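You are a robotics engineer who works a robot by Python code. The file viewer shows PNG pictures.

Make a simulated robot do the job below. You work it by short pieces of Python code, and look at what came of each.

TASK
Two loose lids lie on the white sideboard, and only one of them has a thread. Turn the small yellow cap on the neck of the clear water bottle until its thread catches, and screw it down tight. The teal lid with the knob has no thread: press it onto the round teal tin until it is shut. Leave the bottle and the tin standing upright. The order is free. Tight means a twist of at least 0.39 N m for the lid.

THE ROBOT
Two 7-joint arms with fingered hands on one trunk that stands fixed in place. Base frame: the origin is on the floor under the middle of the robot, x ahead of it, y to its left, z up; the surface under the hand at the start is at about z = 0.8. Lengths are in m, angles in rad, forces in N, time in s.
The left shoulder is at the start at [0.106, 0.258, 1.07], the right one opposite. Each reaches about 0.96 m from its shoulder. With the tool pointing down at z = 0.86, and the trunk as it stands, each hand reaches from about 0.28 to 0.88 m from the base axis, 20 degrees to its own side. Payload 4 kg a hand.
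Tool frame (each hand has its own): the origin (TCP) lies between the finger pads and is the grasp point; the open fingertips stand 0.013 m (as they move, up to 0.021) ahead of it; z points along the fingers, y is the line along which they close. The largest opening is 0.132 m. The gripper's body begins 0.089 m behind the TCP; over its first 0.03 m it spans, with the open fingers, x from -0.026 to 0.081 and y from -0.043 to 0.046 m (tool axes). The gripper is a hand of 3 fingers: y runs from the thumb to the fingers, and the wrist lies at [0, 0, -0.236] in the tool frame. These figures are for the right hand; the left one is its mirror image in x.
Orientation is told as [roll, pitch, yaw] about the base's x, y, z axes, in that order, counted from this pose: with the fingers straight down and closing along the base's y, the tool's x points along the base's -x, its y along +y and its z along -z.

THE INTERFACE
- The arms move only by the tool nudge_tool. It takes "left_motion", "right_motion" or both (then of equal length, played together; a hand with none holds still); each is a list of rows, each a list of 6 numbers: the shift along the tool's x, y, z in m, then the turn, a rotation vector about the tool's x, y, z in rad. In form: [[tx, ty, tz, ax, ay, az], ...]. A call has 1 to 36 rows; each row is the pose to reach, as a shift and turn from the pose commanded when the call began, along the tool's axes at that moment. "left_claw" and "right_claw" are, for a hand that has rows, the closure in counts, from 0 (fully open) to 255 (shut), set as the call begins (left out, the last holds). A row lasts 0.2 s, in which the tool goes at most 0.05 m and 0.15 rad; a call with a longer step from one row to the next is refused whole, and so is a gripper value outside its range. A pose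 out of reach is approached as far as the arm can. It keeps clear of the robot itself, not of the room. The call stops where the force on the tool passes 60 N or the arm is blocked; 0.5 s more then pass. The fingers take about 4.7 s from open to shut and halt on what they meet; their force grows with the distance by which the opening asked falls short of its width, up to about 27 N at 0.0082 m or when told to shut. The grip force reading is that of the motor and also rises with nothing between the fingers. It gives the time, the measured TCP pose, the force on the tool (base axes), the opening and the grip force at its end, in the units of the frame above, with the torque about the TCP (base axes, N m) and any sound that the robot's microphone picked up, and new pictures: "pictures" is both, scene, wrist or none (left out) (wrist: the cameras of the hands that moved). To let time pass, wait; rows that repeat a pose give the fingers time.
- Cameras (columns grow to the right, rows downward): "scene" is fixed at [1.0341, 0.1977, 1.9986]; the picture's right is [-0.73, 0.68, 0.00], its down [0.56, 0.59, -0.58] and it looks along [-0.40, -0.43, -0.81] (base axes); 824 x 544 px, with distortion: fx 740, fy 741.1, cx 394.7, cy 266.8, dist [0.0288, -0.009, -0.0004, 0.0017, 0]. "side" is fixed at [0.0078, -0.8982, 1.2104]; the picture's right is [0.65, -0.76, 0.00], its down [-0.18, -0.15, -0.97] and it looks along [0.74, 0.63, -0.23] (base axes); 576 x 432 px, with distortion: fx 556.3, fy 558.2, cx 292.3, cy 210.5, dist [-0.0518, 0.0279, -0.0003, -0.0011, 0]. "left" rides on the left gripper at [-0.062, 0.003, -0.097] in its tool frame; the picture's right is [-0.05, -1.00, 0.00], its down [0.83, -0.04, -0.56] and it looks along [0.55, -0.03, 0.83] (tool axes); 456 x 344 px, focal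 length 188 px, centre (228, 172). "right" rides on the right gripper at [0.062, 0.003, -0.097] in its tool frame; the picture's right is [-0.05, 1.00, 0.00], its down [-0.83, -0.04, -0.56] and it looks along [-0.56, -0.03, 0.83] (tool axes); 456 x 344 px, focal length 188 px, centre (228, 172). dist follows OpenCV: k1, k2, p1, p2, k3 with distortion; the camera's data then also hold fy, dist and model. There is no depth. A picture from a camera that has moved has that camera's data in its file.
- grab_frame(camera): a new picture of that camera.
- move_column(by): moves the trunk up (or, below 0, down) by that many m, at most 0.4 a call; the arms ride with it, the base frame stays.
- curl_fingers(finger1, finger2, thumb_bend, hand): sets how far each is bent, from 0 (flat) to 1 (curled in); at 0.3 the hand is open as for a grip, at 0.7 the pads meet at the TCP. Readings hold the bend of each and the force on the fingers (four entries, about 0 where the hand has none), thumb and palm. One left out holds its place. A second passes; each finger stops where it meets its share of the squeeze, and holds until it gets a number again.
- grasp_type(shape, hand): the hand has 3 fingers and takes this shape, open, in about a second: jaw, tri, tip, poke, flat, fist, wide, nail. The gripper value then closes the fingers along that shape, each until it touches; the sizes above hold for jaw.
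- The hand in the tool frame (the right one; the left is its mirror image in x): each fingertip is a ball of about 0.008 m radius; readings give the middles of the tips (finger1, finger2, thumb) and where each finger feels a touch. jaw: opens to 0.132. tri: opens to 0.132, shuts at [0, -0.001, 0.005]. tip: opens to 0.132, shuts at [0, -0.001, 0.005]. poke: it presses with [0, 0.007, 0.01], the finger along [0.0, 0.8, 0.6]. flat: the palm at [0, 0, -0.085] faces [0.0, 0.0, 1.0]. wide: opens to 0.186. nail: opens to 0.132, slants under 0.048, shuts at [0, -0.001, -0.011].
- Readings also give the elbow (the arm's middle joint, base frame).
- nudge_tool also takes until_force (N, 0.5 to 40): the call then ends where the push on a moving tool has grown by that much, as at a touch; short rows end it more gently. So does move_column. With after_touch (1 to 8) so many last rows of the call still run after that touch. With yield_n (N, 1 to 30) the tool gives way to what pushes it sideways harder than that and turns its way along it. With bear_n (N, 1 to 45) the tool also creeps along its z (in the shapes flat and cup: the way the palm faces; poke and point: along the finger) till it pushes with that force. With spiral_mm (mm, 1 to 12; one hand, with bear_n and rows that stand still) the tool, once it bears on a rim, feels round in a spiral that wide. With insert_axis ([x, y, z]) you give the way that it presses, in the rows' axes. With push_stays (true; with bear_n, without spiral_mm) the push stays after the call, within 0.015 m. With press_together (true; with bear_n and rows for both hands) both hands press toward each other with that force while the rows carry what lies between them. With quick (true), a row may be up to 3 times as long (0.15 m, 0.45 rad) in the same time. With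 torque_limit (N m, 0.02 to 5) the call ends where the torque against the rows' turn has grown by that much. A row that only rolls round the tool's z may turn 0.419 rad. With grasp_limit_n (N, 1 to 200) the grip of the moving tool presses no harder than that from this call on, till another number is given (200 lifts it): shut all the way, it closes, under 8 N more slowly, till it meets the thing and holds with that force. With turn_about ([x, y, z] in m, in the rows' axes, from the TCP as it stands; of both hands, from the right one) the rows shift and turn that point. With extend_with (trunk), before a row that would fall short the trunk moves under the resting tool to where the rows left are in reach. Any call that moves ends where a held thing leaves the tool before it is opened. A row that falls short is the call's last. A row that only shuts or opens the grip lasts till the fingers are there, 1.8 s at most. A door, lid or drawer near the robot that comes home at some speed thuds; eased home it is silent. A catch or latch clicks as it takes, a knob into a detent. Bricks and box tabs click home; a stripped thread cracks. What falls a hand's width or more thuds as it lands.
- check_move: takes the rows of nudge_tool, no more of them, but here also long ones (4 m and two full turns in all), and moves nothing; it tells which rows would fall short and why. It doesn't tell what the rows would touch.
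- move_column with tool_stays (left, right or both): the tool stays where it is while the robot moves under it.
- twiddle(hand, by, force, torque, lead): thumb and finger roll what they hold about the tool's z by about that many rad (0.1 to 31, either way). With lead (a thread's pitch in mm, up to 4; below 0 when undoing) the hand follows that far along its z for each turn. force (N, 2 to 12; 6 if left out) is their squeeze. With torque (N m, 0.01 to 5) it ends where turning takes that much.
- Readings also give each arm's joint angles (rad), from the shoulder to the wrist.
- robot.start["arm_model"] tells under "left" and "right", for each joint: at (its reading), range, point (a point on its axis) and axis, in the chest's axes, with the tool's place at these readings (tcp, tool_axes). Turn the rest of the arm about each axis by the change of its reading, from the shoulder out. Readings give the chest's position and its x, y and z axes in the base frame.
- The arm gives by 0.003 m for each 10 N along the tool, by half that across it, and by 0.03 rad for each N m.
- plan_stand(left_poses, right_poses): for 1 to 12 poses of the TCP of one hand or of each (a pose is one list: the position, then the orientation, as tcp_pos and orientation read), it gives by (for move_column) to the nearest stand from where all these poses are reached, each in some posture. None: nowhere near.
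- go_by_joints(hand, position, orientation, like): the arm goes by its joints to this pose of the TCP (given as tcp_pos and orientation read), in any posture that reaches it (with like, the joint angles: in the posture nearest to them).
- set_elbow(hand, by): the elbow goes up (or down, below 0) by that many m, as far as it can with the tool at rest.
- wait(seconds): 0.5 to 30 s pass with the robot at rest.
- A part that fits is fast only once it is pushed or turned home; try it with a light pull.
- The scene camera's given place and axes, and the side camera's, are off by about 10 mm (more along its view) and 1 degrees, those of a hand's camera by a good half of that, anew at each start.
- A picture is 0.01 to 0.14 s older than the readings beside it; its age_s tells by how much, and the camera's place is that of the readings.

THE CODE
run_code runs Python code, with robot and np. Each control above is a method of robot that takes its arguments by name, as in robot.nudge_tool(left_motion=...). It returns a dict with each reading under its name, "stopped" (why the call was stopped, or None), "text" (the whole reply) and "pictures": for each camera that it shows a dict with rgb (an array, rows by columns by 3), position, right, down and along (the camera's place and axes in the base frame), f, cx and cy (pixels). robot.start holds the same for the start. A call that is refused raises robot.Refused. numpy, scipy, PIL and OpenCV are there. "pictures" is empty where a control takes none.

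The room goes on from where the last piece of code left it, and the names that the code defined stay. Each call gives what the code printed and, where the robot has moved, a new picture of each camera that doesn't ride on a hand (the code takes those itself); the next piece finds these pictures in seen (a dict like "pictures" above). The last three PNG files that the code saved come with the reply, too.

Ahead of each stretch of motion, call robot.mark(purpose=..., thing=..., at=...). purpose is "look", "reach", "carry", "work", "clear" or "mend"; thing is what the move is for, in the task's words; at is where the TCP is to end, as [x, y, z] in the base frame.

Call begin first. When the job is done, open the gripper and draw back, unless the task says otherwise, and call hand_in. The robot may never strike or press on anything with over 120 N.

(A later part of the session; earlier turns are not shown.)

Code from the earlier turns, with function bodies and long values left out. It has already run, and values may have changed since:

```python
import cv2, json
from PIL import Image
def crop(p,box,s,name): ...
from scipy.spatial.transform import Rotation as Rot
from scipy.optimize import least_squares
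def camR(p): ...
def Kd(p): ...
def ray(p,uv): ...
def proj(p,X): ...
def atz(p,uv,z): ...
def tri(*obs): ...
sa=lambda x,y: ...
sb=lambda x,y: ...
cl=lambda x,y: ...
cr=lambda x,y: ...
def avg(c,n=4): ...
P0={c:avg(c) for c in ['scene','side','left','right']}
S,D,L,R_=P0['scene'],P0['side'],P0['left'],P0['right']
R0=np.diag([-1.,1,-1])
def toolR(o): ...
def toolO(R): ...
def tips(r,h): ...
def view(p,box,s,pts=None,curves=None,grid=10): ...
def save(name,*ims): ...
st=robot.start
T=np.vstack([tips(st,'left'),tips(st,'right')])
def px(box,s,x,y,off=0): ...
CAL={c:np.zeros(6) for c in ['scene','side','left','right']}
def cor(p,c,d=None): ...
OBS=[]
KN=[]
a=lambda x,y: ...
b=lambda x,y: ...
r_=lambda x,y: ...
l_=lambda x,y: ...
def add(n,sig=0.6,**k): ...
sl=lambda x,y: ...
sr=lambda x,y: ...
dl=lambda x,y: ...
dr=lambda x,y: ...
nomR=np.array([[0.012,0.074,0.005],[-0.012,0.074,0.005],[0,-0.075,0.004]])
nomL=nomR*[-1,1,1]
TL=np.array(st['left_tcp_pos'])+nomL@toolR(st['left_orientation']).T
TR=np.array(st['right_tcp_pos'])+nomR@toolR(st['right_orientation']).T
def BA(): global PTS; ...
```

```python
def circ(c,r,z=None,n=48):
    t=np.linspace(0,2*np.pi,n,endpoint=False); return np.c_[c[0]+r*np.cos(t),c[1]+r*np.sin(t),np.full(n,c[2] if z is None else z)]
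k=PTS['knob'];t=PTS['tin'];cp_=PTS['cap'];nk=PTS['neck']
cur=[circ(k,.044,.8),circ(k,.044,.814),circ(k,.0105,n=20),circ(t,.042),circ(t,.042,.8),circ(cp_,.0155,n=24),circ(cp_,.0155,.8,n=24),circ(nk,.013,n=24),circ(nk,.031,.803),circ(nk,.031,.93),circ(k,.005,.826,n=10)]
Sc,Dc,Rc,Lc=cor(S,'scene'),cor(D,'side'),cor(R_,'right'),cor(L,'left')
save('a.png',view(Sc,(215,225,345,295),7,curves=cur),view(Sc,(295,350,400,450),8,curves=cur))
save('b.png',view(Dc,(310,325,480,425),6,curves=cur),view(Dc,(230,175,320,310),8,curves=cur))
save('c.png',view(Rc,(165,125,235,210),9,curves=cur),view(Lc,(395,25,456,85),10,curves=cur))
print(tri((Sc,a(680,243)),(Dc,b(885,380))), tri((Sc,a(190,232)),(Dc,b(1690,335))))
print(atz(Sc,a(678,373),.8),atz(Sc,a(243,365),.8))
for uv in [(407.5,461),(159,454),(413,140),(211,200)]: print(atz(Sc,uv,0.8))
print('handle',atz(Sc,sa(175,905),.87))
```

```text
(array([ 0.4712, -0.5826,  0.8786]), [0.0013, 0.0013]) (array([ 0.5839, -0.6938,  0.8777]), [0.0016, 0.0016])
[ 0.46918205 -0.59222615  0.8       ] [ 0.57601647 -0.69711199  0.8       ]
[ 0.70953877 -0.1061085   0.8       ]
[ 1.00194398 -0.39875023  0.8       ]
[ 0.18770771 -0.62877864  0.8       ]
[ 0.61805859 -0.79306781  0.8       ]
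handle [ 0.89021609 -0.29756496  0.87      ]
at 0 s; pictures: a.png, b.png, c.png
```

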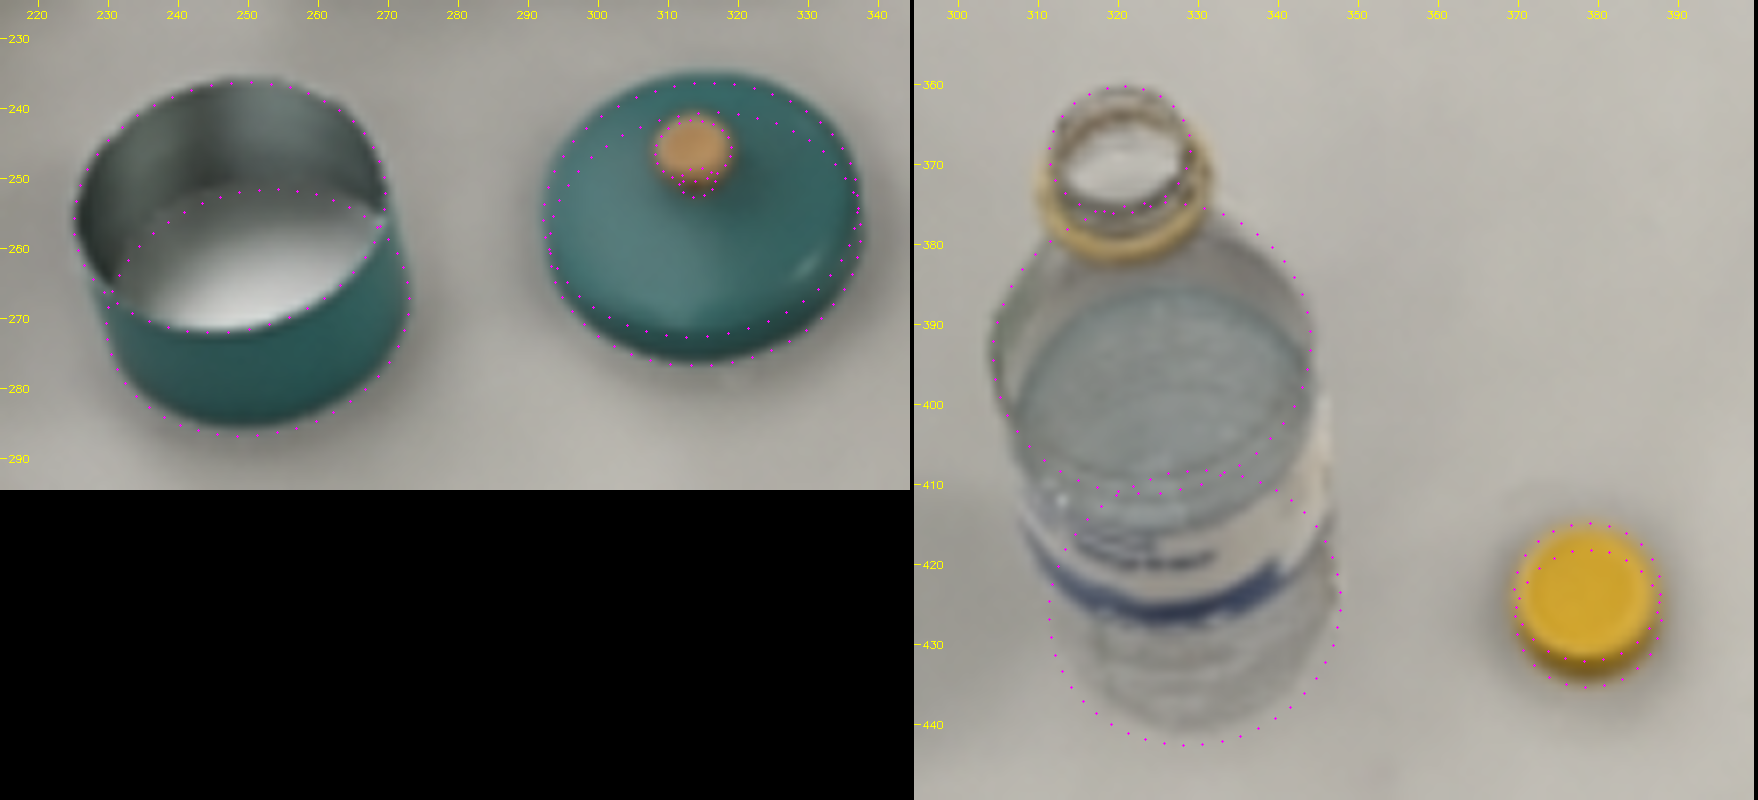

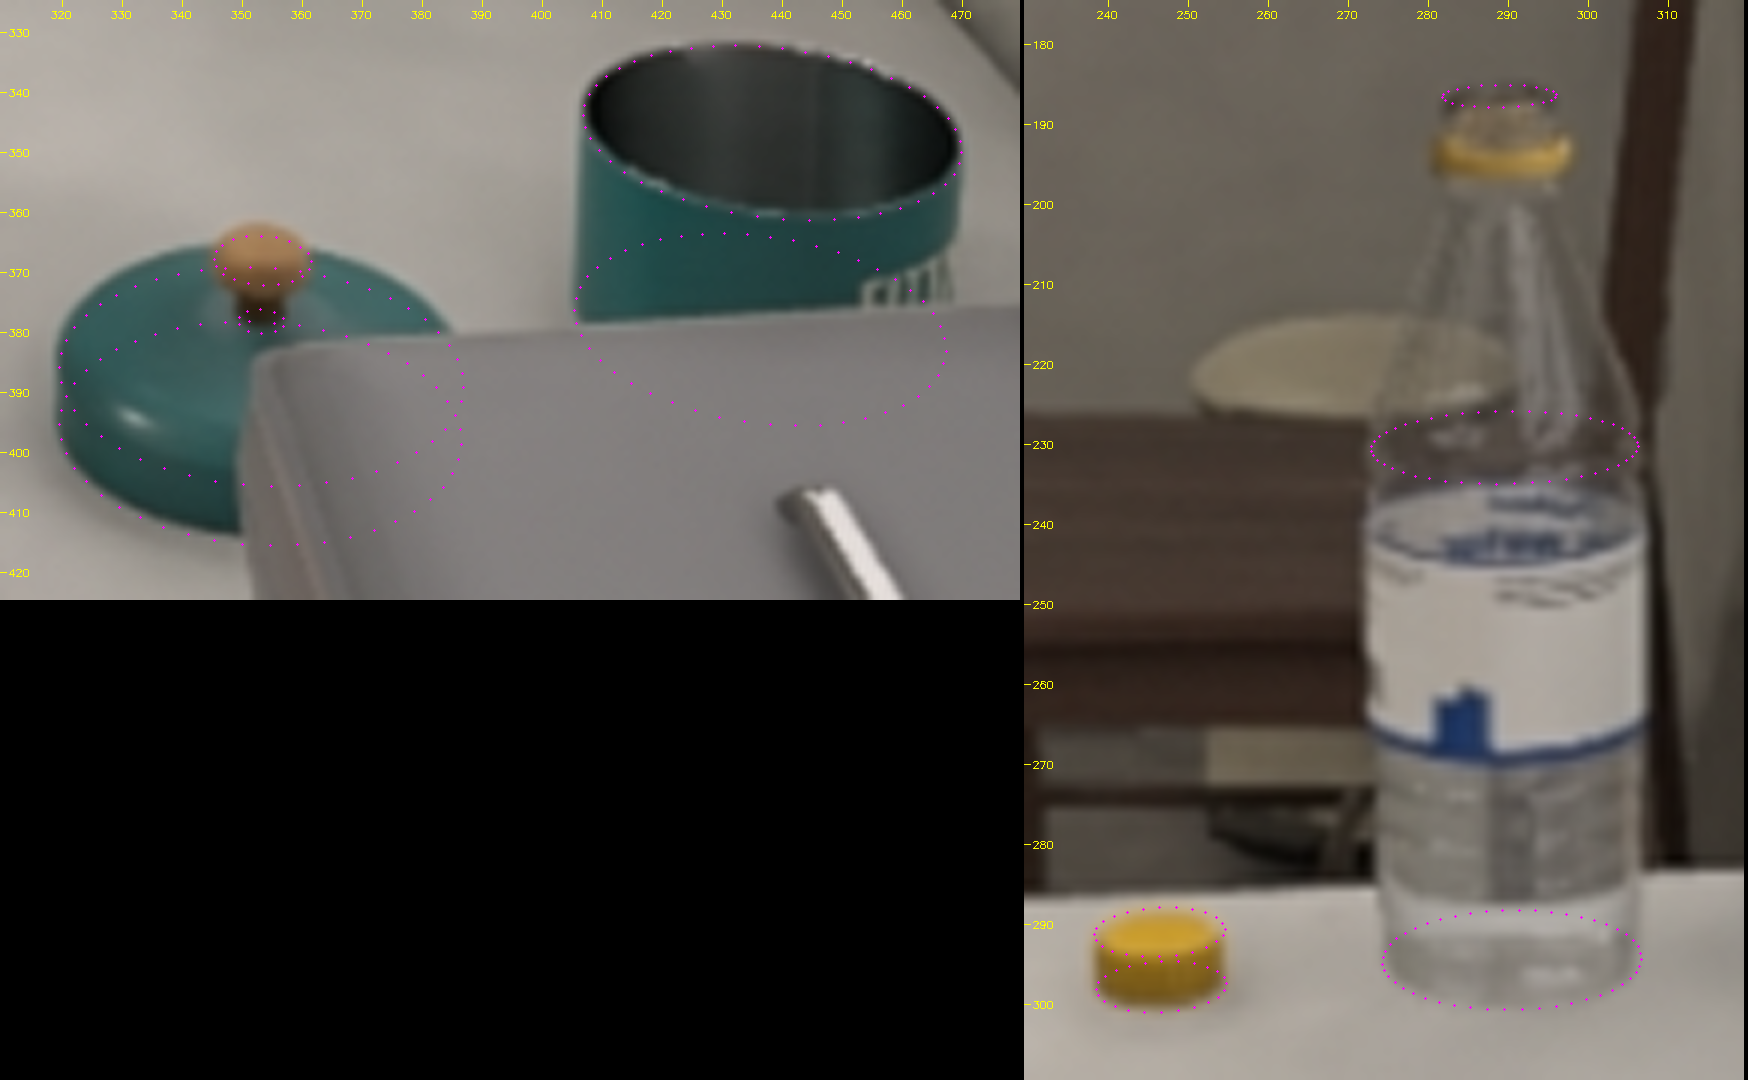

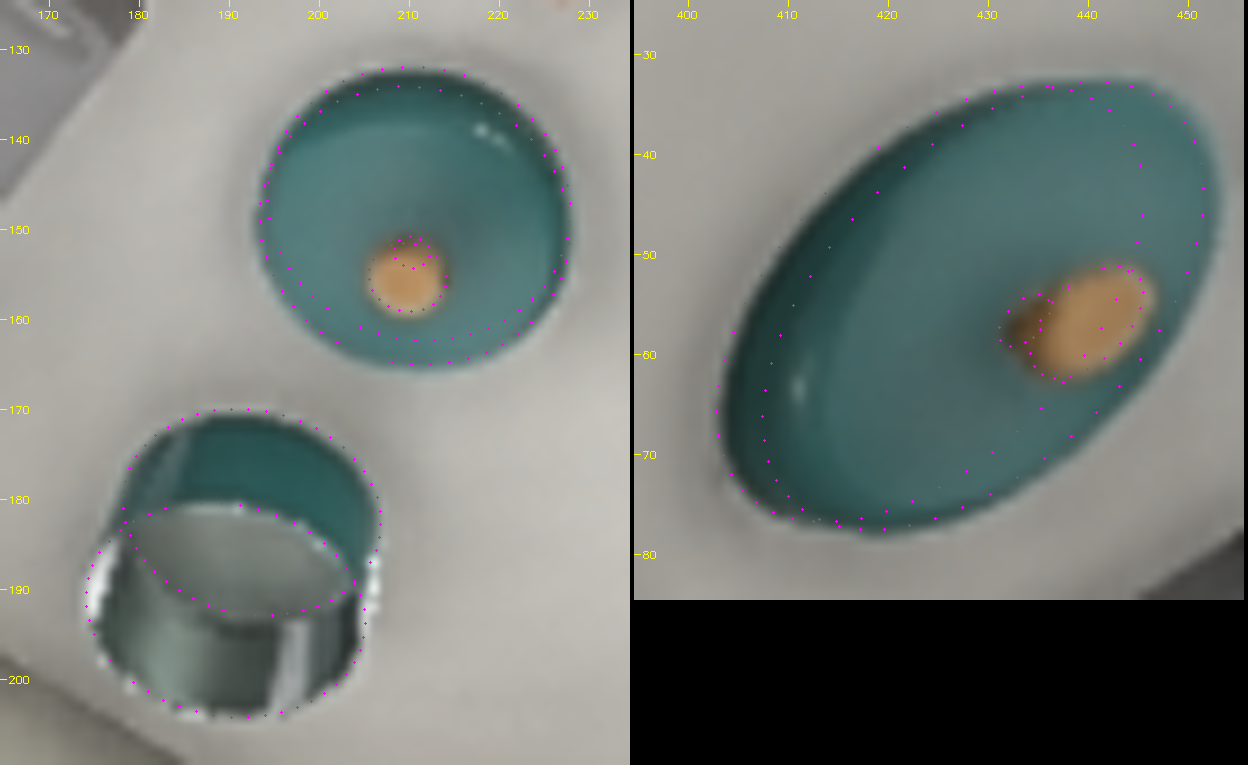

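```python
from scipy.interpolate import CubicSpline, PchipInterpolator
def Rdown(yaw): return toolR([0,0,yaw])
def Rside(az,dip=0.0):
    z=np.array([np.cos(az)*np.cos(dip),np.sin(az)*np.cos(dip),-np.sin(dip)]); y=np.array([-np.sin(az),np.cos(az),0]); return np.c_[np.cross(y,z),y,z]
rp=[[.5556,-.5285,.845,0,0,0],[.663,-.595,.875,0,0,0],[.7035,-.183,.818,0,0,2.6],[.7635,-.241,1.02,0,0,-1.9],[.7635,-.241,1.06,0,0,-1.9],[.7635,-.241,1.08,0,0,0]]
for az in [-0.65,-0.8,-1.0]:
  for dip in [0,0.25]:
    lp=[[.7635+.01*np.cos(az),-.241+.01*np.sin(az),.89]+list(toolO(Rside(az,dip)))]
    print(az,dip,np.round(lp[0],3),robot.plan_stand(left_poses=[[float(v) for v in lp[0]]],right_poses=rp)['text'])
```

```text
solution.py:74: UserWarning: Gimbal lock detected. Setting third angle to zero since it is not possible to uniquely determine all angles.
-0.65 0 [ 0.771 -0.247  0.89  -0.65  -1.571  0.   ] by: None
-0.65 0.25 [ 0.771 -0.247  0.89  -0.    -1.321 -0.65 ] by: None
-0.8 0 [ 0.77  -0.248  0.89  -0.8   -1.571  0.   ] by: None
-0.8 0.25 [ 0.77  -0.248  0.89   0.    -1.321 -0.8  ] by: None
-1.0 0 [ 0.769 -0.249  0.89  -1.    -1.571  0.   ] by: None
-1.0 0.25 [ 0.769 -0.249  0.89  -0.    -1.321 -1.   ] by: None
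at 0 s; pictures: scene, side
```

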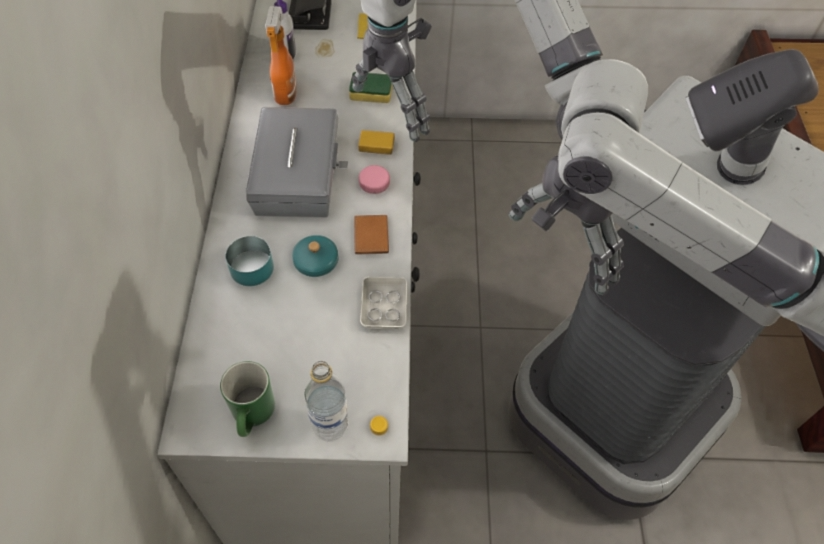

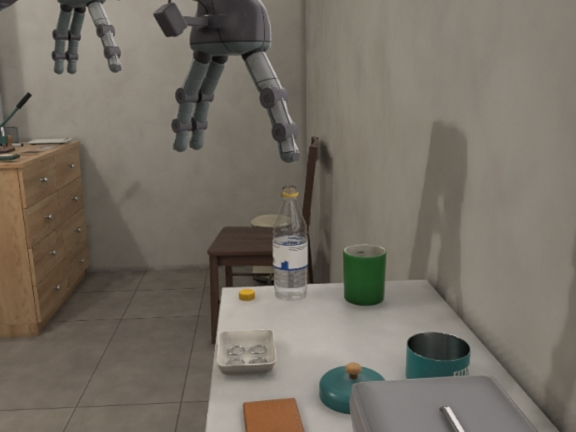

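```python
import warnings; warnings.filterwarnings('ignore')
for p in rp+[[.7635,-.241,z,0,0,0] for z in (1.01,1.02,1.03,1.04,1.05,1.06)]:
    print(p,robot.plan_stand(right_poses=[p])['text'])
for az in [-0.65,-1.0]:
  for dip in [0,0.25]:
    lp=[float(v) for v in [.7635+.01*np.cos(az),-.241+.01*np.sin(az),.89]+list(toolO(Rside(az,dip)))]
    print(az,dip,robot.plan_stand(left_poses=[lp])['text'])
```

```text
[0.5556, -0.5285, 0.845, 0, 0, 0] by: 0.0
[0.663, -0.595, 0.875, 0, 0, 0] by: -0.1
[0.7035, -0.183, 0.818, 0, 0, 2.6] by: -0.1
[0.7635, -0.241, 1.02, 0, 0, -1.9] by: 0.0
[0.7635, -0.241, 1.06, 0, 0, -1.9] by: None
[0.7635, -0.241, 1.08, 0, 0, 0] by: None
[0.7635, -0.241, 1.01, 0, 0, 0] by: 0.0
[0.7635, -0.241, 1.02, 0, 0, 0] by: 0.0
[0.7635, -0.241, 1.03, 0, 0, 0] by: 0.0
[0.7635, -0.241, 1.04, 0, 0, 0] by: 0.0
[0.7635, -0.241, 1.05, 0, 0, 0] by: None
[0.7635, -0.241, 1.06, 0, 0, 0] by: None
-0.65 0 by: -0.1
-0.65 0.25 by: -0.1
-1.0 0 by: -0.1
-1.0 0.25 by: -0.1
at 0 s; pictures: scene, side
```

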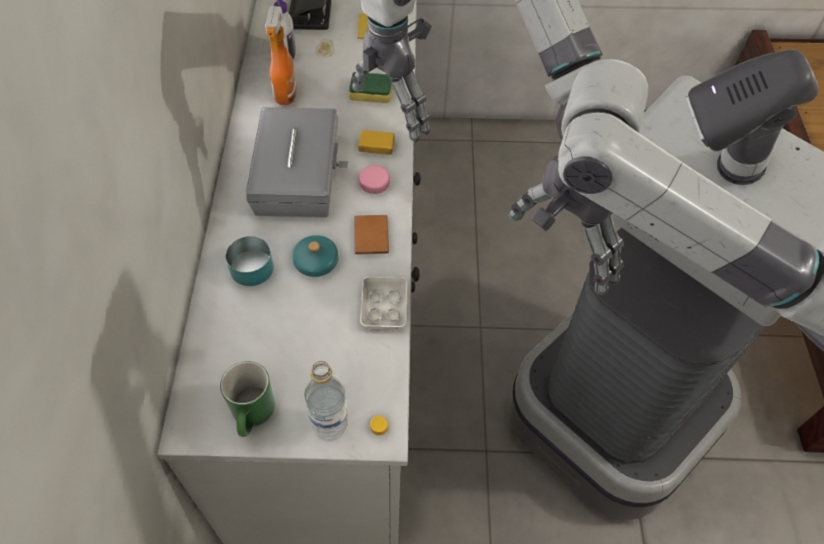

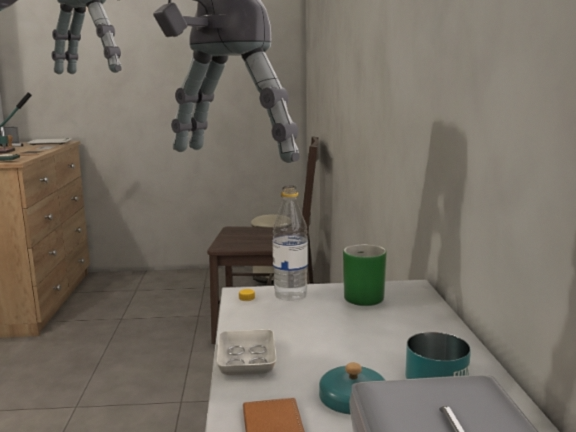

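```python
AM=robot.start['arm_model']
def fk(h,q,r=None,full=False):
    r=r or cur_
    m=AM[h]; Rr=np.eye(3); t=np.zeros(3); pts=[]
    for i in range(7):
        p=np.array(m['point'][i]); ax=np.array(m['axis'][i]); ax=ax/np.linalg.norm(ax)
        pts.append(Rr@p+t)
        Ri=Rot.from_rotvec(ax*(q[i]-m['at'][i])).as_matrix()
        t=t+Rr@(p-Ri@p); Rr=Rr@Ri
    C=np.array(r['chest axes']).T; c=np.array(r['chest position'])
    P=C@(Rr@np.array(m['tcp'])+t)+c; Rt=C@Rr@np.array(m['tool_axes']).T
    return (P,Rt,np.array(pts)@C.T+c) if full else (P,Rt)
cur_=st
for h in ['left','right']:
    P,Rt,pp=fk(h,st[h+'_joint angles'],full=True); print(P.round(4),Rt.round(3),pp.round(3),np.linalg.norm(pp[3]-pp[1]),np.linalg.norm(pp[5]-pp[3]))
def pose(h,r=None):
    r=r or cur_; return np.array(r[h+'_tcp_pos'],float),toolR(r[h+'_orientation'])
def torows(h,poses,base=None):
    p0,Rb=base or pose(h)
    return [[float(v) for v in np.r_[Rb.T@(np.array(p)-p0),Rot.from_matrix(Rb.T@Rr).as_rotvec()]] for p,Rr in poses]
print(robot.check_move(right_motion=torows('right',[([.5556,-.5285,.9],Rdown(0)),([.5556,-.5285,.845],Rdown(0)),([.5556,-.5285,.92],Rdown(0)),([.663,-.595,.92],Rdown(0)),([.663,-.595,.875],Rdown(0))]))['text'])
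print(robot.check_move(right_motion=torows('right',[([.65,-.25,1.0],Rdown(1)),([.7035,-.183,.9],Rdown(2)),([.7035,-.183,.818],Rdown(2))]))['text'])
print(robot.check_move(right_motion=torows('right',[([.65,-.25,1.06],Rdown(1)),([.7635,-.241,1.06],Rdown(2)),([.7635,-.241,1.04],Rdown(2)),([.7635,-.241,1.01],Rdown(2))]))['text'])
print(robot.check_move(left_motion=torows('left',[([.65,-.1,1.0],Rside(-.65,.6)),([.69,-.18,.89],Rside(-.65,0)),([.77,-.247,.89],Rside(-.65,0))]))['text'])
```

```text
[ 0.481  -0.0647  1.234 ] [[-1.    -0.002  0.002]
 [-0.002  1.    -0.002]
 [-0.002 -0.002 -1.   ]] [[ 0.106  0.184  1.07 ]
 [ 0.106  0.258  1.07 ]
 [ 0.183  0.264  1.137]
 [ 0.362  0.245  1.295]
 [ 0.432  0.169  1.362]
 [ 0.48  -0.064  1.47 ]
 [ 0.481 -0.064  1.415]] 0.34109853973009185 0.37479639528154873
[ 0.4041 -0.4735  1.145 ] [[-1.    -0.     0.004]
 [-0.     1.     0.   ]
 [-0.004  0.    -1.   ]] [[ 0.106 -0.185  1.07 ]
 [ 0.106 -0.259  1.07 ]
 [ 0.08  -0.338  1.127]
 [ 0.048 -0.527  1.272]
 [ 0.16  -0.548  1.32 ]
 [ 0.403 -0.474  1.381]
 [ 0.403 -0.474  1.326]] 0.3411221127864353 0.3750849711063239
every row is in reach
right fingertips at the last pose, as now bent (base frame): [[0.65, -0.521, 0.871], [0.674, -0.521, 0.871], [0.662, -0.67, 0.872]]
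right hand would fall short: row 2, 3 (row 2: joint 1, 2 at its end (1 is at the shoulder); short by 0.01 m and 0.07 rad; another posture of the arm reaches the last pose; with extend_with the robot looks for a place from which the rows are in reach)
right fingertips at the last pose, as now bent (base frame): [[0.64, -0.225, 0.813], [0.63, -0.203, 0.813], [0.771, -0.152, 0.814]]
right hand would fall short: row 2, 3, 4 (row 2: joint 2 at its end (1 is at the shoulder); short by 0.064 m and 0.576 rad; another posture of the arm reaches the last pose; with extend_with the robot looks for a place from which the rows are in reach)
right fingertips at the last pose, as now bent (base frame): [[0.7, -0.283, 1.006], [0.69, -0.261, 1.006], [0.831, -0.21, 1.006]]
left hand would fall short: row 2, 3 (row 2: joint 5 at its end (1 is at the shoulder); short by 0.056 m and 0.244 rad; another posture of the arm reaches the last pose; with extend_with the robot looks for a place from which the rows are in reach)
left fingertips at the last pose, as now bent (base frame): [[0.817, -0.19, 0.904], [0.817, -0.19, 0.88], [0.726, -0.308, 0.892]]
at 0 s; pictures: scene, side
```

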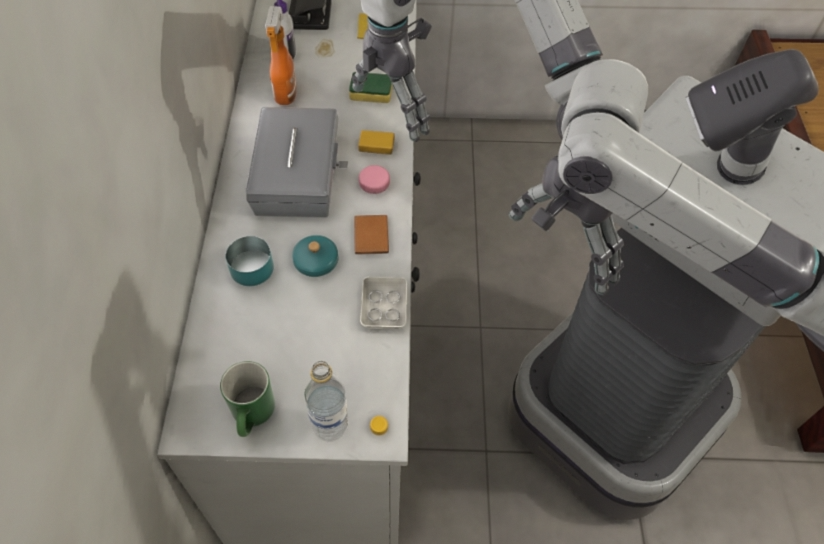

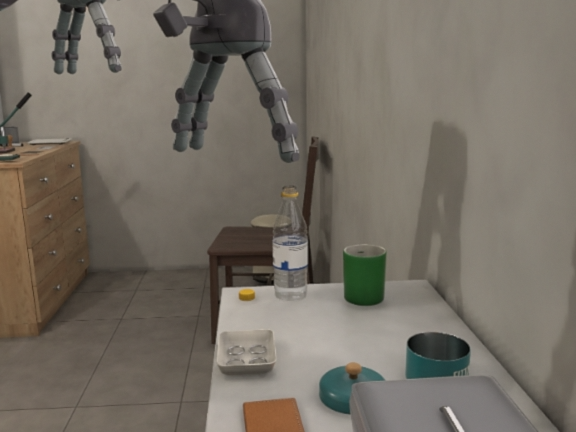

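```python
def ik(h,P,Rt,q0,r=None,w=1e-3,margin=0.02):
    rg=np.array(AM[h]['range']); lo,hi=rg[:,0]+margin,rg[:,1]-margin
    q0=np.clip(q0,lo+1e-6,hi-1e-6)
    def f(q):
        p,Rr=fk(h,q,r); return np.r_[p-P,0.3*Rot.from_matrix(Rr@Rt.T).as_rotvec(),w*(q-q0)]
    s=least_squares(f,q0,bounds=(lo,hi),max_nfev=60); return s.x,np.linalg.norm(s.fun[:6])
rng=np.random.default_rng(0)
def fam(h,P,Rt,n=24,r=None):
    rg=np.array(AM[h]['range']); out=[]
    for i in range(n):
        q,e=ik(h,np.array(P),Rt,rng.uniform(rg[:,0],rg[:,1]),r)
        if e<1e-3: out.append(q)
    out.sort(key=lambda q:(q[5]>0,q[1]>1.57,q[2]))
    for q in out: print('   ',q.round(2),'elbow',fk(h,q,r,True)[2][3].round(2))
for n,P,Rt in [('knob',[.5556,-.5285,.9],Rdown(0)),('tin',[.663,-.595,.875],Rdown(0)),('cap',[.7035,-.183,.818],Rdown(0)),('neck',[.7635,-.241,1.04],Rdown(0))]:
    print(n); fam('right',P,Rt)
print('left'); fam('left',[.77,-.247,.89],Rside(-.65,0))
```

```text
knob
    [ 1.27  1.39 -0.74  1.86  1.54 -1.83 -1.15] elbow [ 0.19 -0.59  1.04]
    [ 0.94  1.23 -0.3   1.86  1.4  -1.99 -1.16] elbow [ 0.2  -0.58  0.99]
    [ 1.78 -0.31  1.29  1.48 -1.46 -1.82 -2.72] elbow [ 0.44 -0.18  1.05]
    [ 2.23 -0.32  1.86  1.5  -1.93 -1.43 -2.67] elbow [ 0.42 -0.18  1.18]
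    [ 2.74 -0.02  2.55  1.59 -2.69 -1.   -2.3 ] elbow [ 0.34 -0.27  1.31]
    [-0.26  1.79  0.61  1.86  1.76 -1.56 -1.17] elbow [ 0.18 -0.59  1.13]
    [-0.95  1.7   1.39  1.86  1.65 -1.69 -1.15] elbow [ 0.18 -0.59  1.09]
    [ 2.82  1.32 -2.55  1.49 -1.37  1.55  1.63] elbow [ 0.19 -0.58  1.14]
    [ 2.64  1.37 -2.3   1.48 -1.43  1.61  1.64] elbow [ 0.19 -0.59  1.12]
    [ 1.02  1.22 -0.29  1.49 -1.9   1.99  1.6 ] elbow [ 0.21 -0.57  0.99]
    [ 1.59 -0.27  1.13  1.86  1.74  1.99  0.08] elbow [ 0.43 -0.19  0.99]
    [ 2.16 -0.36  1.69  1.85  1.31  1.48  0.1 ] elbow [ 0.42 -0.17  1.16]
    [-0.07  2.55 -0.39  1.59 -0.43  0.99  1.2 ] elbow [ 0.23 -0.46  1.32]
    [-0.32  1.82  0.6   1.49 -1.37  1.55  1.63] elbow [ 0.19 -0.58  1.14]
    [-0.5   1.78  0.83  1.48 -1.43  1.61  1.64] elbow [ 0.19 -0.59  1.12]
tin
    [ 2.33  1.06 -2.16  1.25  1.84 -1.47 -1.46] elbow [ 0.28 -0.54  1.14]
    [ 1.77  1.11 -1.31  1.26  1.48 -1.72 -1.43] elbow [ 0.28 -0.55  1.06]
    [ 2.11  1.07 -1.9   0.85 -1.41  1.57  1.34] elbow [ 0.29 -0.54  1.11]
    [ 1.35  0.86 -0.24  0.92 -2.47  1.99  1.2 ] elbow [ 0.32 -0.51  0.98]
    [ 1.35  0.86 -0.24  0.92 -2.47  1.99  1.2 ] elbow [ 0.32 -0.51  0.98]
    [ 1.85 -0.03  1.44  1.26  1.63  1.69  0.35] elbow [ 0.45 -0.28  1.07]
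    [ 1.85 -0.03  1.44  1.26  1.63  1.69  0.35] elbow [ 0.45 -0.28  1.07]
    [2.24 0.04 1.96 1.23 1.08 1.34 0.43] elbow [ 0.43 -0.3   1.18]
    [-0.54  2.55 -0.28  1.01 -0.17  1.16  1.01] elbow [ 0.33 -0.46  1.23]
    [-0.57  2.37  0.05  0.94 -0.55  1.25  1.16] elbow [ 0.31 -0.49  1.2 ]
    [-0.79  2.14  0.75  0.87 -1.12  1.45  1.3 ] elbow [ 0.3  -0.53  1.14]
    [-0.8   2.14  0.77  0.87 -1.13  1.45  1.31] elbow [ 0.29 -0.53  1.14]
cap
    [ 1.32  0.39 -0.82  1.5   0.98 -1.99 -0.78] elbow [ 0.39 -0.37  0.92]
    [ 1.32  0.39 -0.82  1.5   0.98 -1.99 -0.78] elbow [ 0.39 -0.37  0.92]
    [ 1.32  0.39 -0.82  1.5   0.98 -1.99 -0.78] elbow [ 0.39 -0.37  0.92]
    [ 2.13  0.51 -2.1   1.16 -1.19  1.32  2.11] elbow [ 0.41 -0.4   1.14]
    [ 2.13  0.51 -2.09  1.16 -1.2   1.32  2.11] elbow [ 0.41 -0.4   1.13]
    [ 1.68  0.55 -1.28  1.15 -1.8   1.68  2.13] elbow [ 0.41 -0.41  1.02]
    [ 1.58  0.52 -1.09  1.16 -1.94  1.76  2.11] elbow [ 0.41 -0.4   1.  ]
neck
    [ 2.23  0.4  -1.65  0.98  1.81 -1.81 -0.98] elbow [ 0.41 -0.36  1.18]
    [ 2.18  0.41 -1.55  0.98  1.74 -1.85 -0.97] elbow [ 0.41 -0.36  1.17]
    [ 2.01  0.38 -1.22  0.99  1.46 -1.99 -0.96] elbow [ 0.43 -0.36  1.13]
    [ 2.03 -0.38  1.07  0.56 -1.16 -1.99 -1.7 ] elbow [ 0.43 -0.16  1.14]
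    [ 2.26  0.34 -1.9   0.56 -1.21  1.78  1.76] elbow [ 0.42 -0.34  1.19]
    [ 2.25  0.34 -1.85  0.55 -1.26  1.8   1.76] elbow [ 0.42 -0.34  1.18]
    [ 2.2   0.35 -1.7   0.55 -1.4   1.83  1.77] elbow [ 0.42 -0.35  1.17]
    [ 2.02  0.32 -1.06  0.56 -1.98  1.99  1.76] elbow [ 0.43 -0.34  1.14]
    [ 2.02  0.32 -1.06  0.56 -1.98  1.99  1.76] elbow [ 0.43 -0.34  1.14]
left
    [ 1.68 -0.   -1.95  1.1  -0.66 -0.63 -2.38] elbow [0.44 0.23 1.  ]
    [ 1.24 -0.04 -1.31  1.07 -0.87 -0.41 -2.92] elbow [0.39 0.22 0.88]
    [ 0.9  -0.28 -0.8   1.08 -0.75 -0.23  2.56] elbow [0.31 0.14 0.82]
    [ 0.83 -0.38 -0.68  1.11 -0.55 -0.22  2.18] elbow [0.28 0.11 0.82]
    [ 0.83 -0.38 -0.68  1.11 -0.55 -0.22  2.18] elbow [0.28 0.11 0.82]
    [ 0.83 -0.38 -0.68  1.11 -0.55 -0.22  2.18] elbow [0.28 0.11 0.82]
    [ 0.83 -0.38 -0.68  1.11 -0.55 -0.22  2.18] elbow [0.28 0.11 0.82]
    [ 0.83 -0.38 -0.68  1.11 -0.55 -0.22  2.18] elbow [0.28 0.11 0.82]
    [ 0.83 -0.38 -0.68  1.11 -0.55 -0.22  2.18] elbow [0.28 0.11 0.82]
    [ 0.83 -0.38 -0.68  1.11 -0.55 -0.22  2.18] elbow [0.28 0.11 0.82]
    [ 0.83 -0.38 -0.68  1.12 -0.55 -0.22  2.18] elbow [0.28 0.11 0.82]
    [ 0.83 -0.38 -0.68  1.11 -0.55 -0.22  2.18] elbow [0.28 0.11 0.82]
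    [ 1.33  0.01 -1.17  1.28  2.84  0.48 -0.38] elbow [0.4  0.23 0.91]
    [ 0.91 -0.26 -0.53  1.16 -2.84  0.24 -1.75] elbow [0.32 0.15 0.82]
    [ 0.91 -0.26 -0.53  1.16 -2.84  0.24 -1.75] elbow [0.32 0.15 0.82]
at 0 s; pictures: none, as the robot has not moved
```

```python
q0=np.array(st['right_joint angles'])
for z in [0.98,1.02]:
 for like in [[1.2,1.25,-0.6,1.5,-1.8,1.95,1.6],[1.7,1.25,-1.2,1.5,-1.6,1.8,1.6],[2.2,1.25,-1.8,1.48,-1.5,1.7,1.6],[2.6,1.3,-2.2,1.48,-1.4,1.6,1.6]]:
    q1,e=ik('right',np.array([.5556,-.5285,z]),Rdown(0),np.array(like))
    path=[fk('right',q0+(q1-q0)*s) for s in np.linspace(0,1,11)]
    Pp=np.array([p for p,_ in path]); d=Pp[-1]-Pp[0]; d/=np.linalg.norm(d)
    print(z,q1.round(2),round(e,4),'dev',np.linalg.norm(np.cross(Pp-Pp[0],d),axis=1).max().round(3),'tilt',max(np.arccos(-Rr[2,2]) for _,Rr in path).round(2),Pp[[3,5,7]].round(2).tolist())
for z in [1.04,1.06,1.08,1.1,1.12]:
    print(z,*[np.round(v,3) for v in ik('right',np.array([.7635,-.241,z]),Rdown(0),np.array([2.26,.34,-1.9,.56,-1.21,1.78,1.76]))])
for az in [-.5,-.65,-.9]:
  for dip in [0,.2,.35]:
    print(az,dip,robot.check_move(left_motion=torows('left',[([.62,-.1,1.0],Rside(az,.7)),([.7635-.08*np.cos(az),-.241-.08*np.sin(az),.89+.08*dip],Rside(az,dip)),([.7635,-.241,.89],Rside(az,dip))]))['text'].split('\n')[0])
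```

```text
0.98 [ 1.7   1.32 -0.98  1.42 -1.69  1.99  1.63] 0.0 dev 0.087 tilt nan [[0.41, -0.55, 1.09], [0.44, -0.57, 1.04], [0.48, -0.57, 1.0]]
0.98 [ 1.82  1.34 -1.13  1.42 -1.65  1.96  1.63] 0.0 dev 0.091 tilt nan [[0.41, -0.56, 1.08], [0.43, -0.57, 1.03], [0.48, -0.57, 1.0]]
0.98 [ 2.32  1.36 -1.74  1.42 -1.52  1.86  1.63] 0.0 dev 0.102 tilt nan [[0.4, -0.56, 1.07], [0.43, -0.57, 1.01], [0.48, -0.55, 0.97]]
0.98 [ 2.68  1.32 -2.18  1.42 -1.42  1.78  1.62] 0.0 dev 0.102 tilt nan [[0.4, -0.56, 1.05], [0.44, -0.56, 0.99], [0.49, -0.53, 0.96]]
1.02 [ 2.14  1.31 -1.43  1.36 -1.59  1.99  1.62] 0.0 dev 0.102 tilt nan [[0.4, -0.56, 1.08], [0.43, -0.58, 1.03], [0.48, -0.56, 1.0]]
1.02 [ 2.14  1.31 -1.43  1.36 -1.59  1.99  1.62] 0.0 dev 0.102 tilt nan [[0.4, -0.56, 1.08], [0.43, -0.58, 1.03], [0.48, -0.56, 1.0]]
1.02 [ 2.37  1.31 -1.71  1.36 -1.52  1.93  1.62] 0.0 dev 0.106 tilt nan [[0.4, -0.57, 1.07], [0.43, -0.57, 1.02], [0.48, -0.55, 0.99]]
1.02 [ 2.72  1.28 -2.16  1.37 -1.4   1.84  1.61] 0.0 dev 0.107 tilt nan [[0.4, -0.56, 1.06], [0.44, -0.56, 1.0], [0.5, -0.53, 0.98]]
1.04 [ 2.26   0.342 -1.903  0.555 -1.212  1.784  1.761] 0.0
1.06 [ 2.276  0.307 -1.905  0.486 -1.209  1.822  1.73 ] 0.0
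1.08 [ 2.29   0.262 -1.91   0.396 -1.207  1.863  1.688] 0.0
1.1 [ 2.298  0.198 -1.922  0.268 -1.207  1.91   1.628] 0.0
1.12 [ 2.315  0.09  -2.546  0.08  -0.618  1.95   1.522] 0.001
-0.5 0 left hand would fall short: row 2, 3 (row 2: the arm would meet the robot's body; short by 0.027 m and 0.122 rad; another posture of the arm reaches the last pose; with extend_with the robot looks for a place from which the rows are in reach)
-0.5 0.2 every row is in reach
-0.5 0.35 every row is in reach
-0.65 0 left hand would fall short: row 2, 3 (row 2: joint 5 at its end (1 is at the shoulder); short by 0.057 m and 0.244 rad; another posture of the arm reaches the last pose; with extend_with the robot looks for a place from which the rows are in reach)
-0.65 0.2 left hand would fall short: row 2, 3 (row 2: joint 5 at its end (1 is at the shoulder); short by 0.016 m and 0.052 rad; another posture of the arm reaches the last pose; with extend_with the robot looks for a place from which the rows are in reach)
-0.65 0.35 every row is in reach
-0.9 0 every row is in reach
-0.9 0.2 every row is in reach
-0.9 0.35 every row is in reach
at 0 s; pictures: scene, side
```

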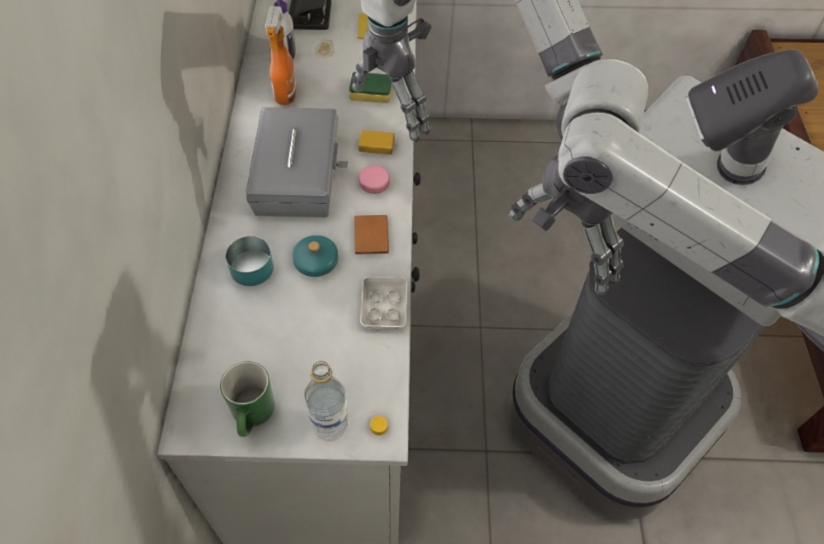

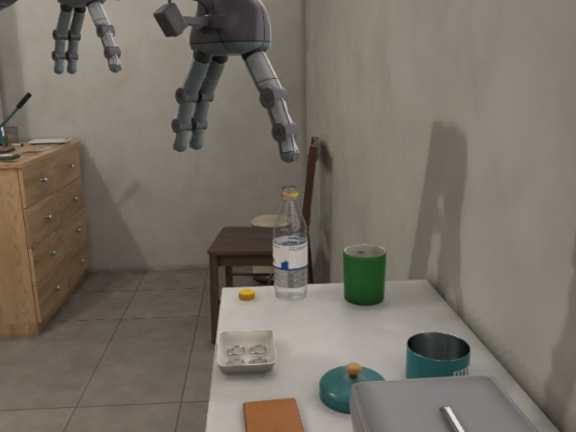

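```python
def show(r,hs=('right',)):
    global cur_
    cur_=r
    print('t',r['time'],'stopped',r['stopped'])
    for h in hs:
        for k in ['tcp_pos','orientation','ft_force','moment','gripper_width','grip_force','bend','finger forces','fingertips','joint angles','elbow']: print(' ',h,k,r.get(h+'_'+k))
    for k in r:
        if k not in st: print('  *',k,r[k])
    print('  chest',r.get('chest position'))
robot.mark(purpose='reach',thing='teal lid with the knob',at=[.5556,-.5285,.845])
r=robot.go_by_joints(hand='right',position=[.5556,-.5285,1.0],orientation=[0,0,0],like=[2.3,1.33,-1.7,1.4,-1.52,1.88,1.63])
show(r); print(r['text'][:300])
P1={c:avg(c) for c in ['scene','side','right']}; r1=r
T=tips(r,'right'); allp=np.array(list(PTS.values()))
save('a.png',view(cor(P1['right'],'right'),(0,0,456,344),3,np.vstack([T,allp]),grid=20))
save('b.png',view(cor(P1['side'],'side'),(200,0,500,300),3,T,grid=20),view(cor(P1['scene'],'scene'),(210,0,420,260),4,T,grid=20))
```

```text
t 4.7 stopped None
  right tcp_pos [0.5543, -0.527, 1.0002]
  right orientation [-0.003, 0.003, -0.002]
  right ft_force [0.0, -0.2, -0.3]
  right moment [0.0, -0.02, -0.01]
  right gripper_width 0.132
  right grip_force 0.1
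  right bend [0.3, 0.3, 0.3]
  right finger forces [0.1, 0.1, 0.0, 0.0, 0.1, 0.1]
  right fingertips [[0.0124, 0.0737, 0.0056], [-0.0122, 0.074, 0.0045], [0.0005, -0.0747, 0.0044]]
  right joint angles [2.239, 1.347, -1.583, 1.41, -1.548, 1.93, 1.639]
  right elbow [0.2051, -0.5811, 1.1072]
  chest [0.0732, -0.0029, 1.0808]
time: 4.7
left_tcp_pos: [0.486, -0.0673, 1.2306]
left_orientation: [0.002, 0.002, 0.002]
left_ft_force: [-0.2, 0.0, -0.9]
left_moment: [0.02, 0.0, -0.01]
left_gripper_width: 0.1317
left_grip_force: 0.2
left_shape: jaw
left_bend: [0.3, 0.3, 0.3]
left_finger forces: [0.1, 0.0, 0.0, 0.0, 0.0, 0.0]
left
at 5 s; pictures: scene, side, a.png, b.png
```

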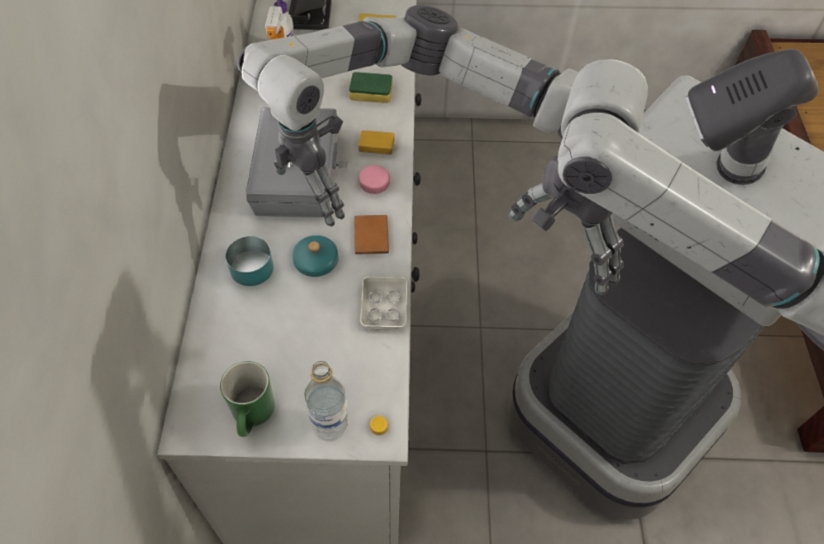

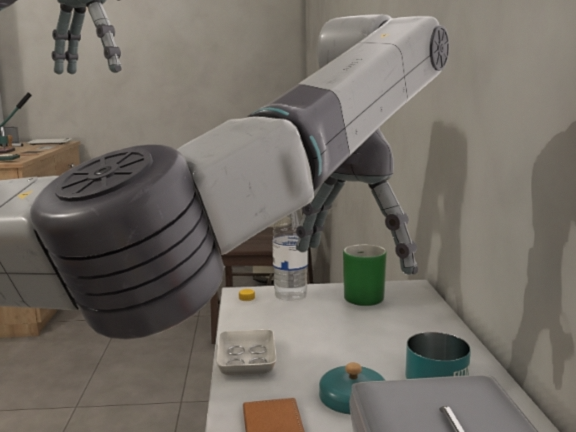

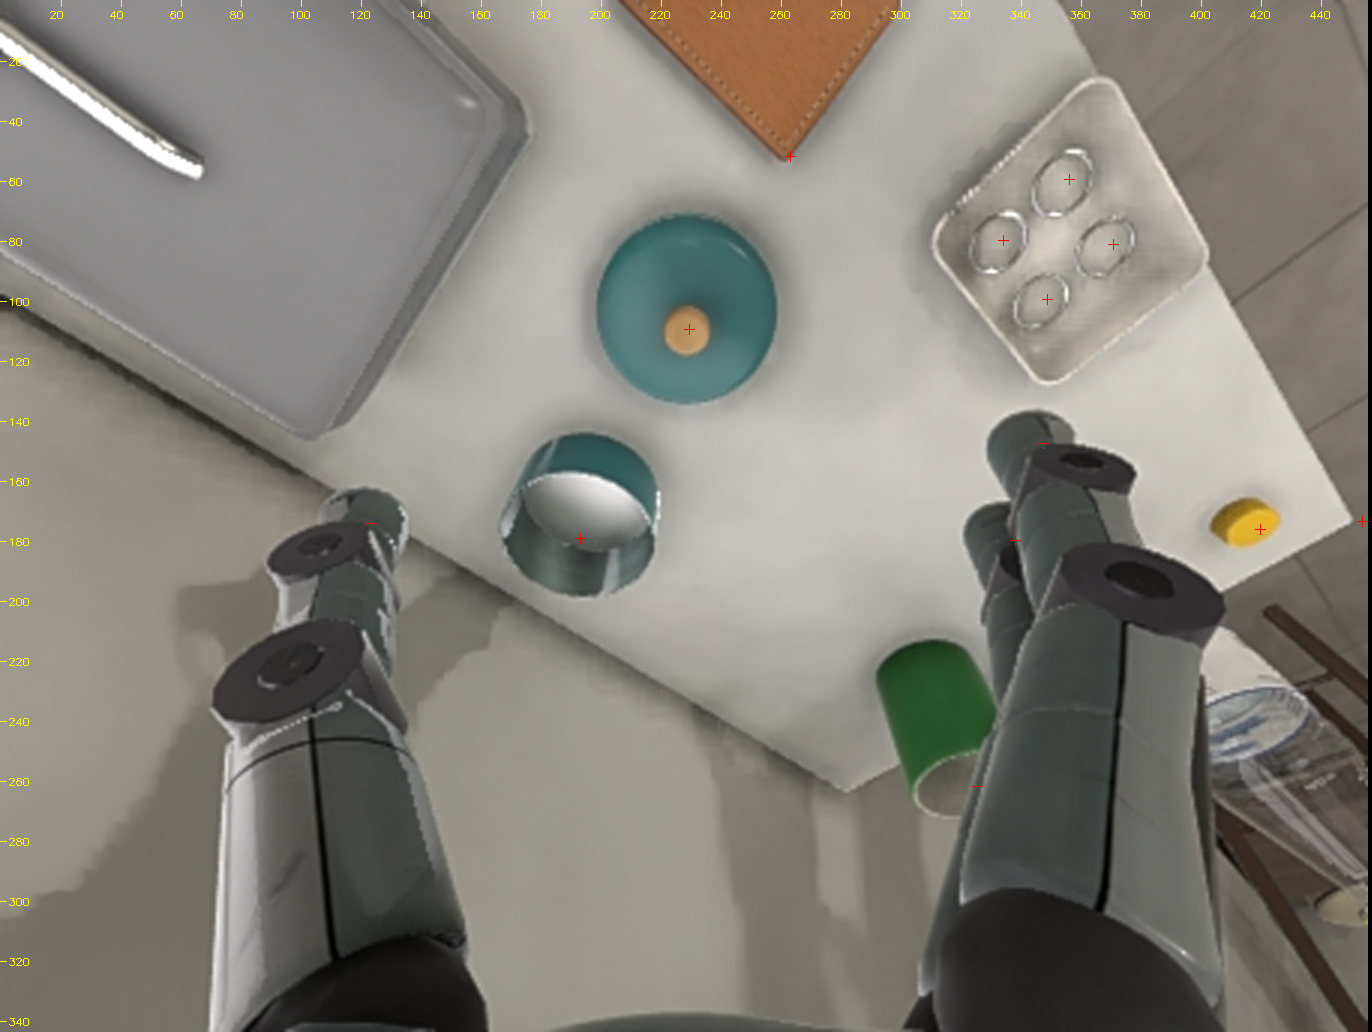

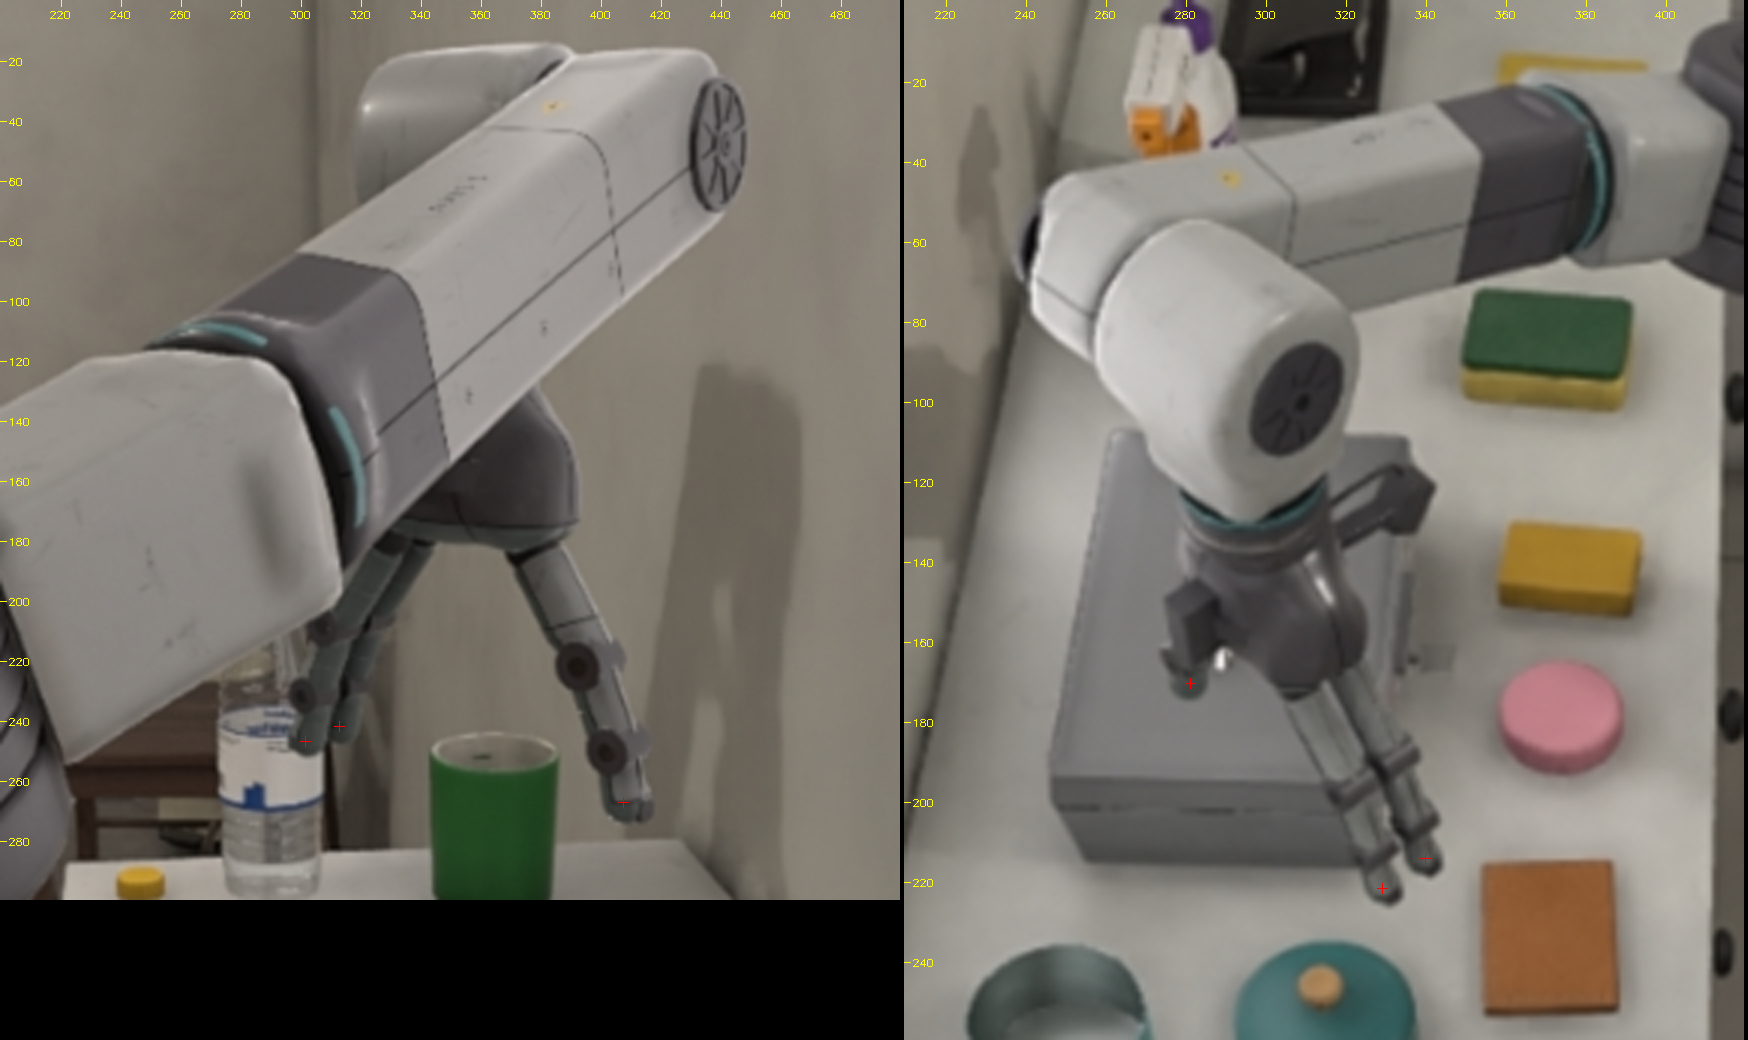

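```python
Sc,Dc=cor(S,'scene'),cor(D,'side')
oc=tri((Sc,(241,62)),(Dc,(439.5,48))); print('outer cap',oc, 'rel',oc[0]-np.array(r['right_tcp_pos']))
print('inner cap',atz(Sc,(308,99),1.236)-np.array(r['right_tcp_pos']))
save('a.png',view(P1['right'],(155,35,285,205),7))
save('b.png',view(P1['right'],(300,15,456,200),6),view(P1['right'],(390,215,456,320),8))
save('c.png',view(cor(P1['side'],'side'),(285,220,425,285),7,T),view(cor(P1['scene'],'scene'),(265,155,355,235),8,T))
```

```text
outer cap (array([ 0.5769, -0.6203,  1.2388]), [0.0026, 0.0026]) rel [ 0.0226 -0.0933  0.2386]
inner cap [-0.00202924  0.03365722  0.2358    ]
at 5 s; pictures: a.png, b.png, c.png
```

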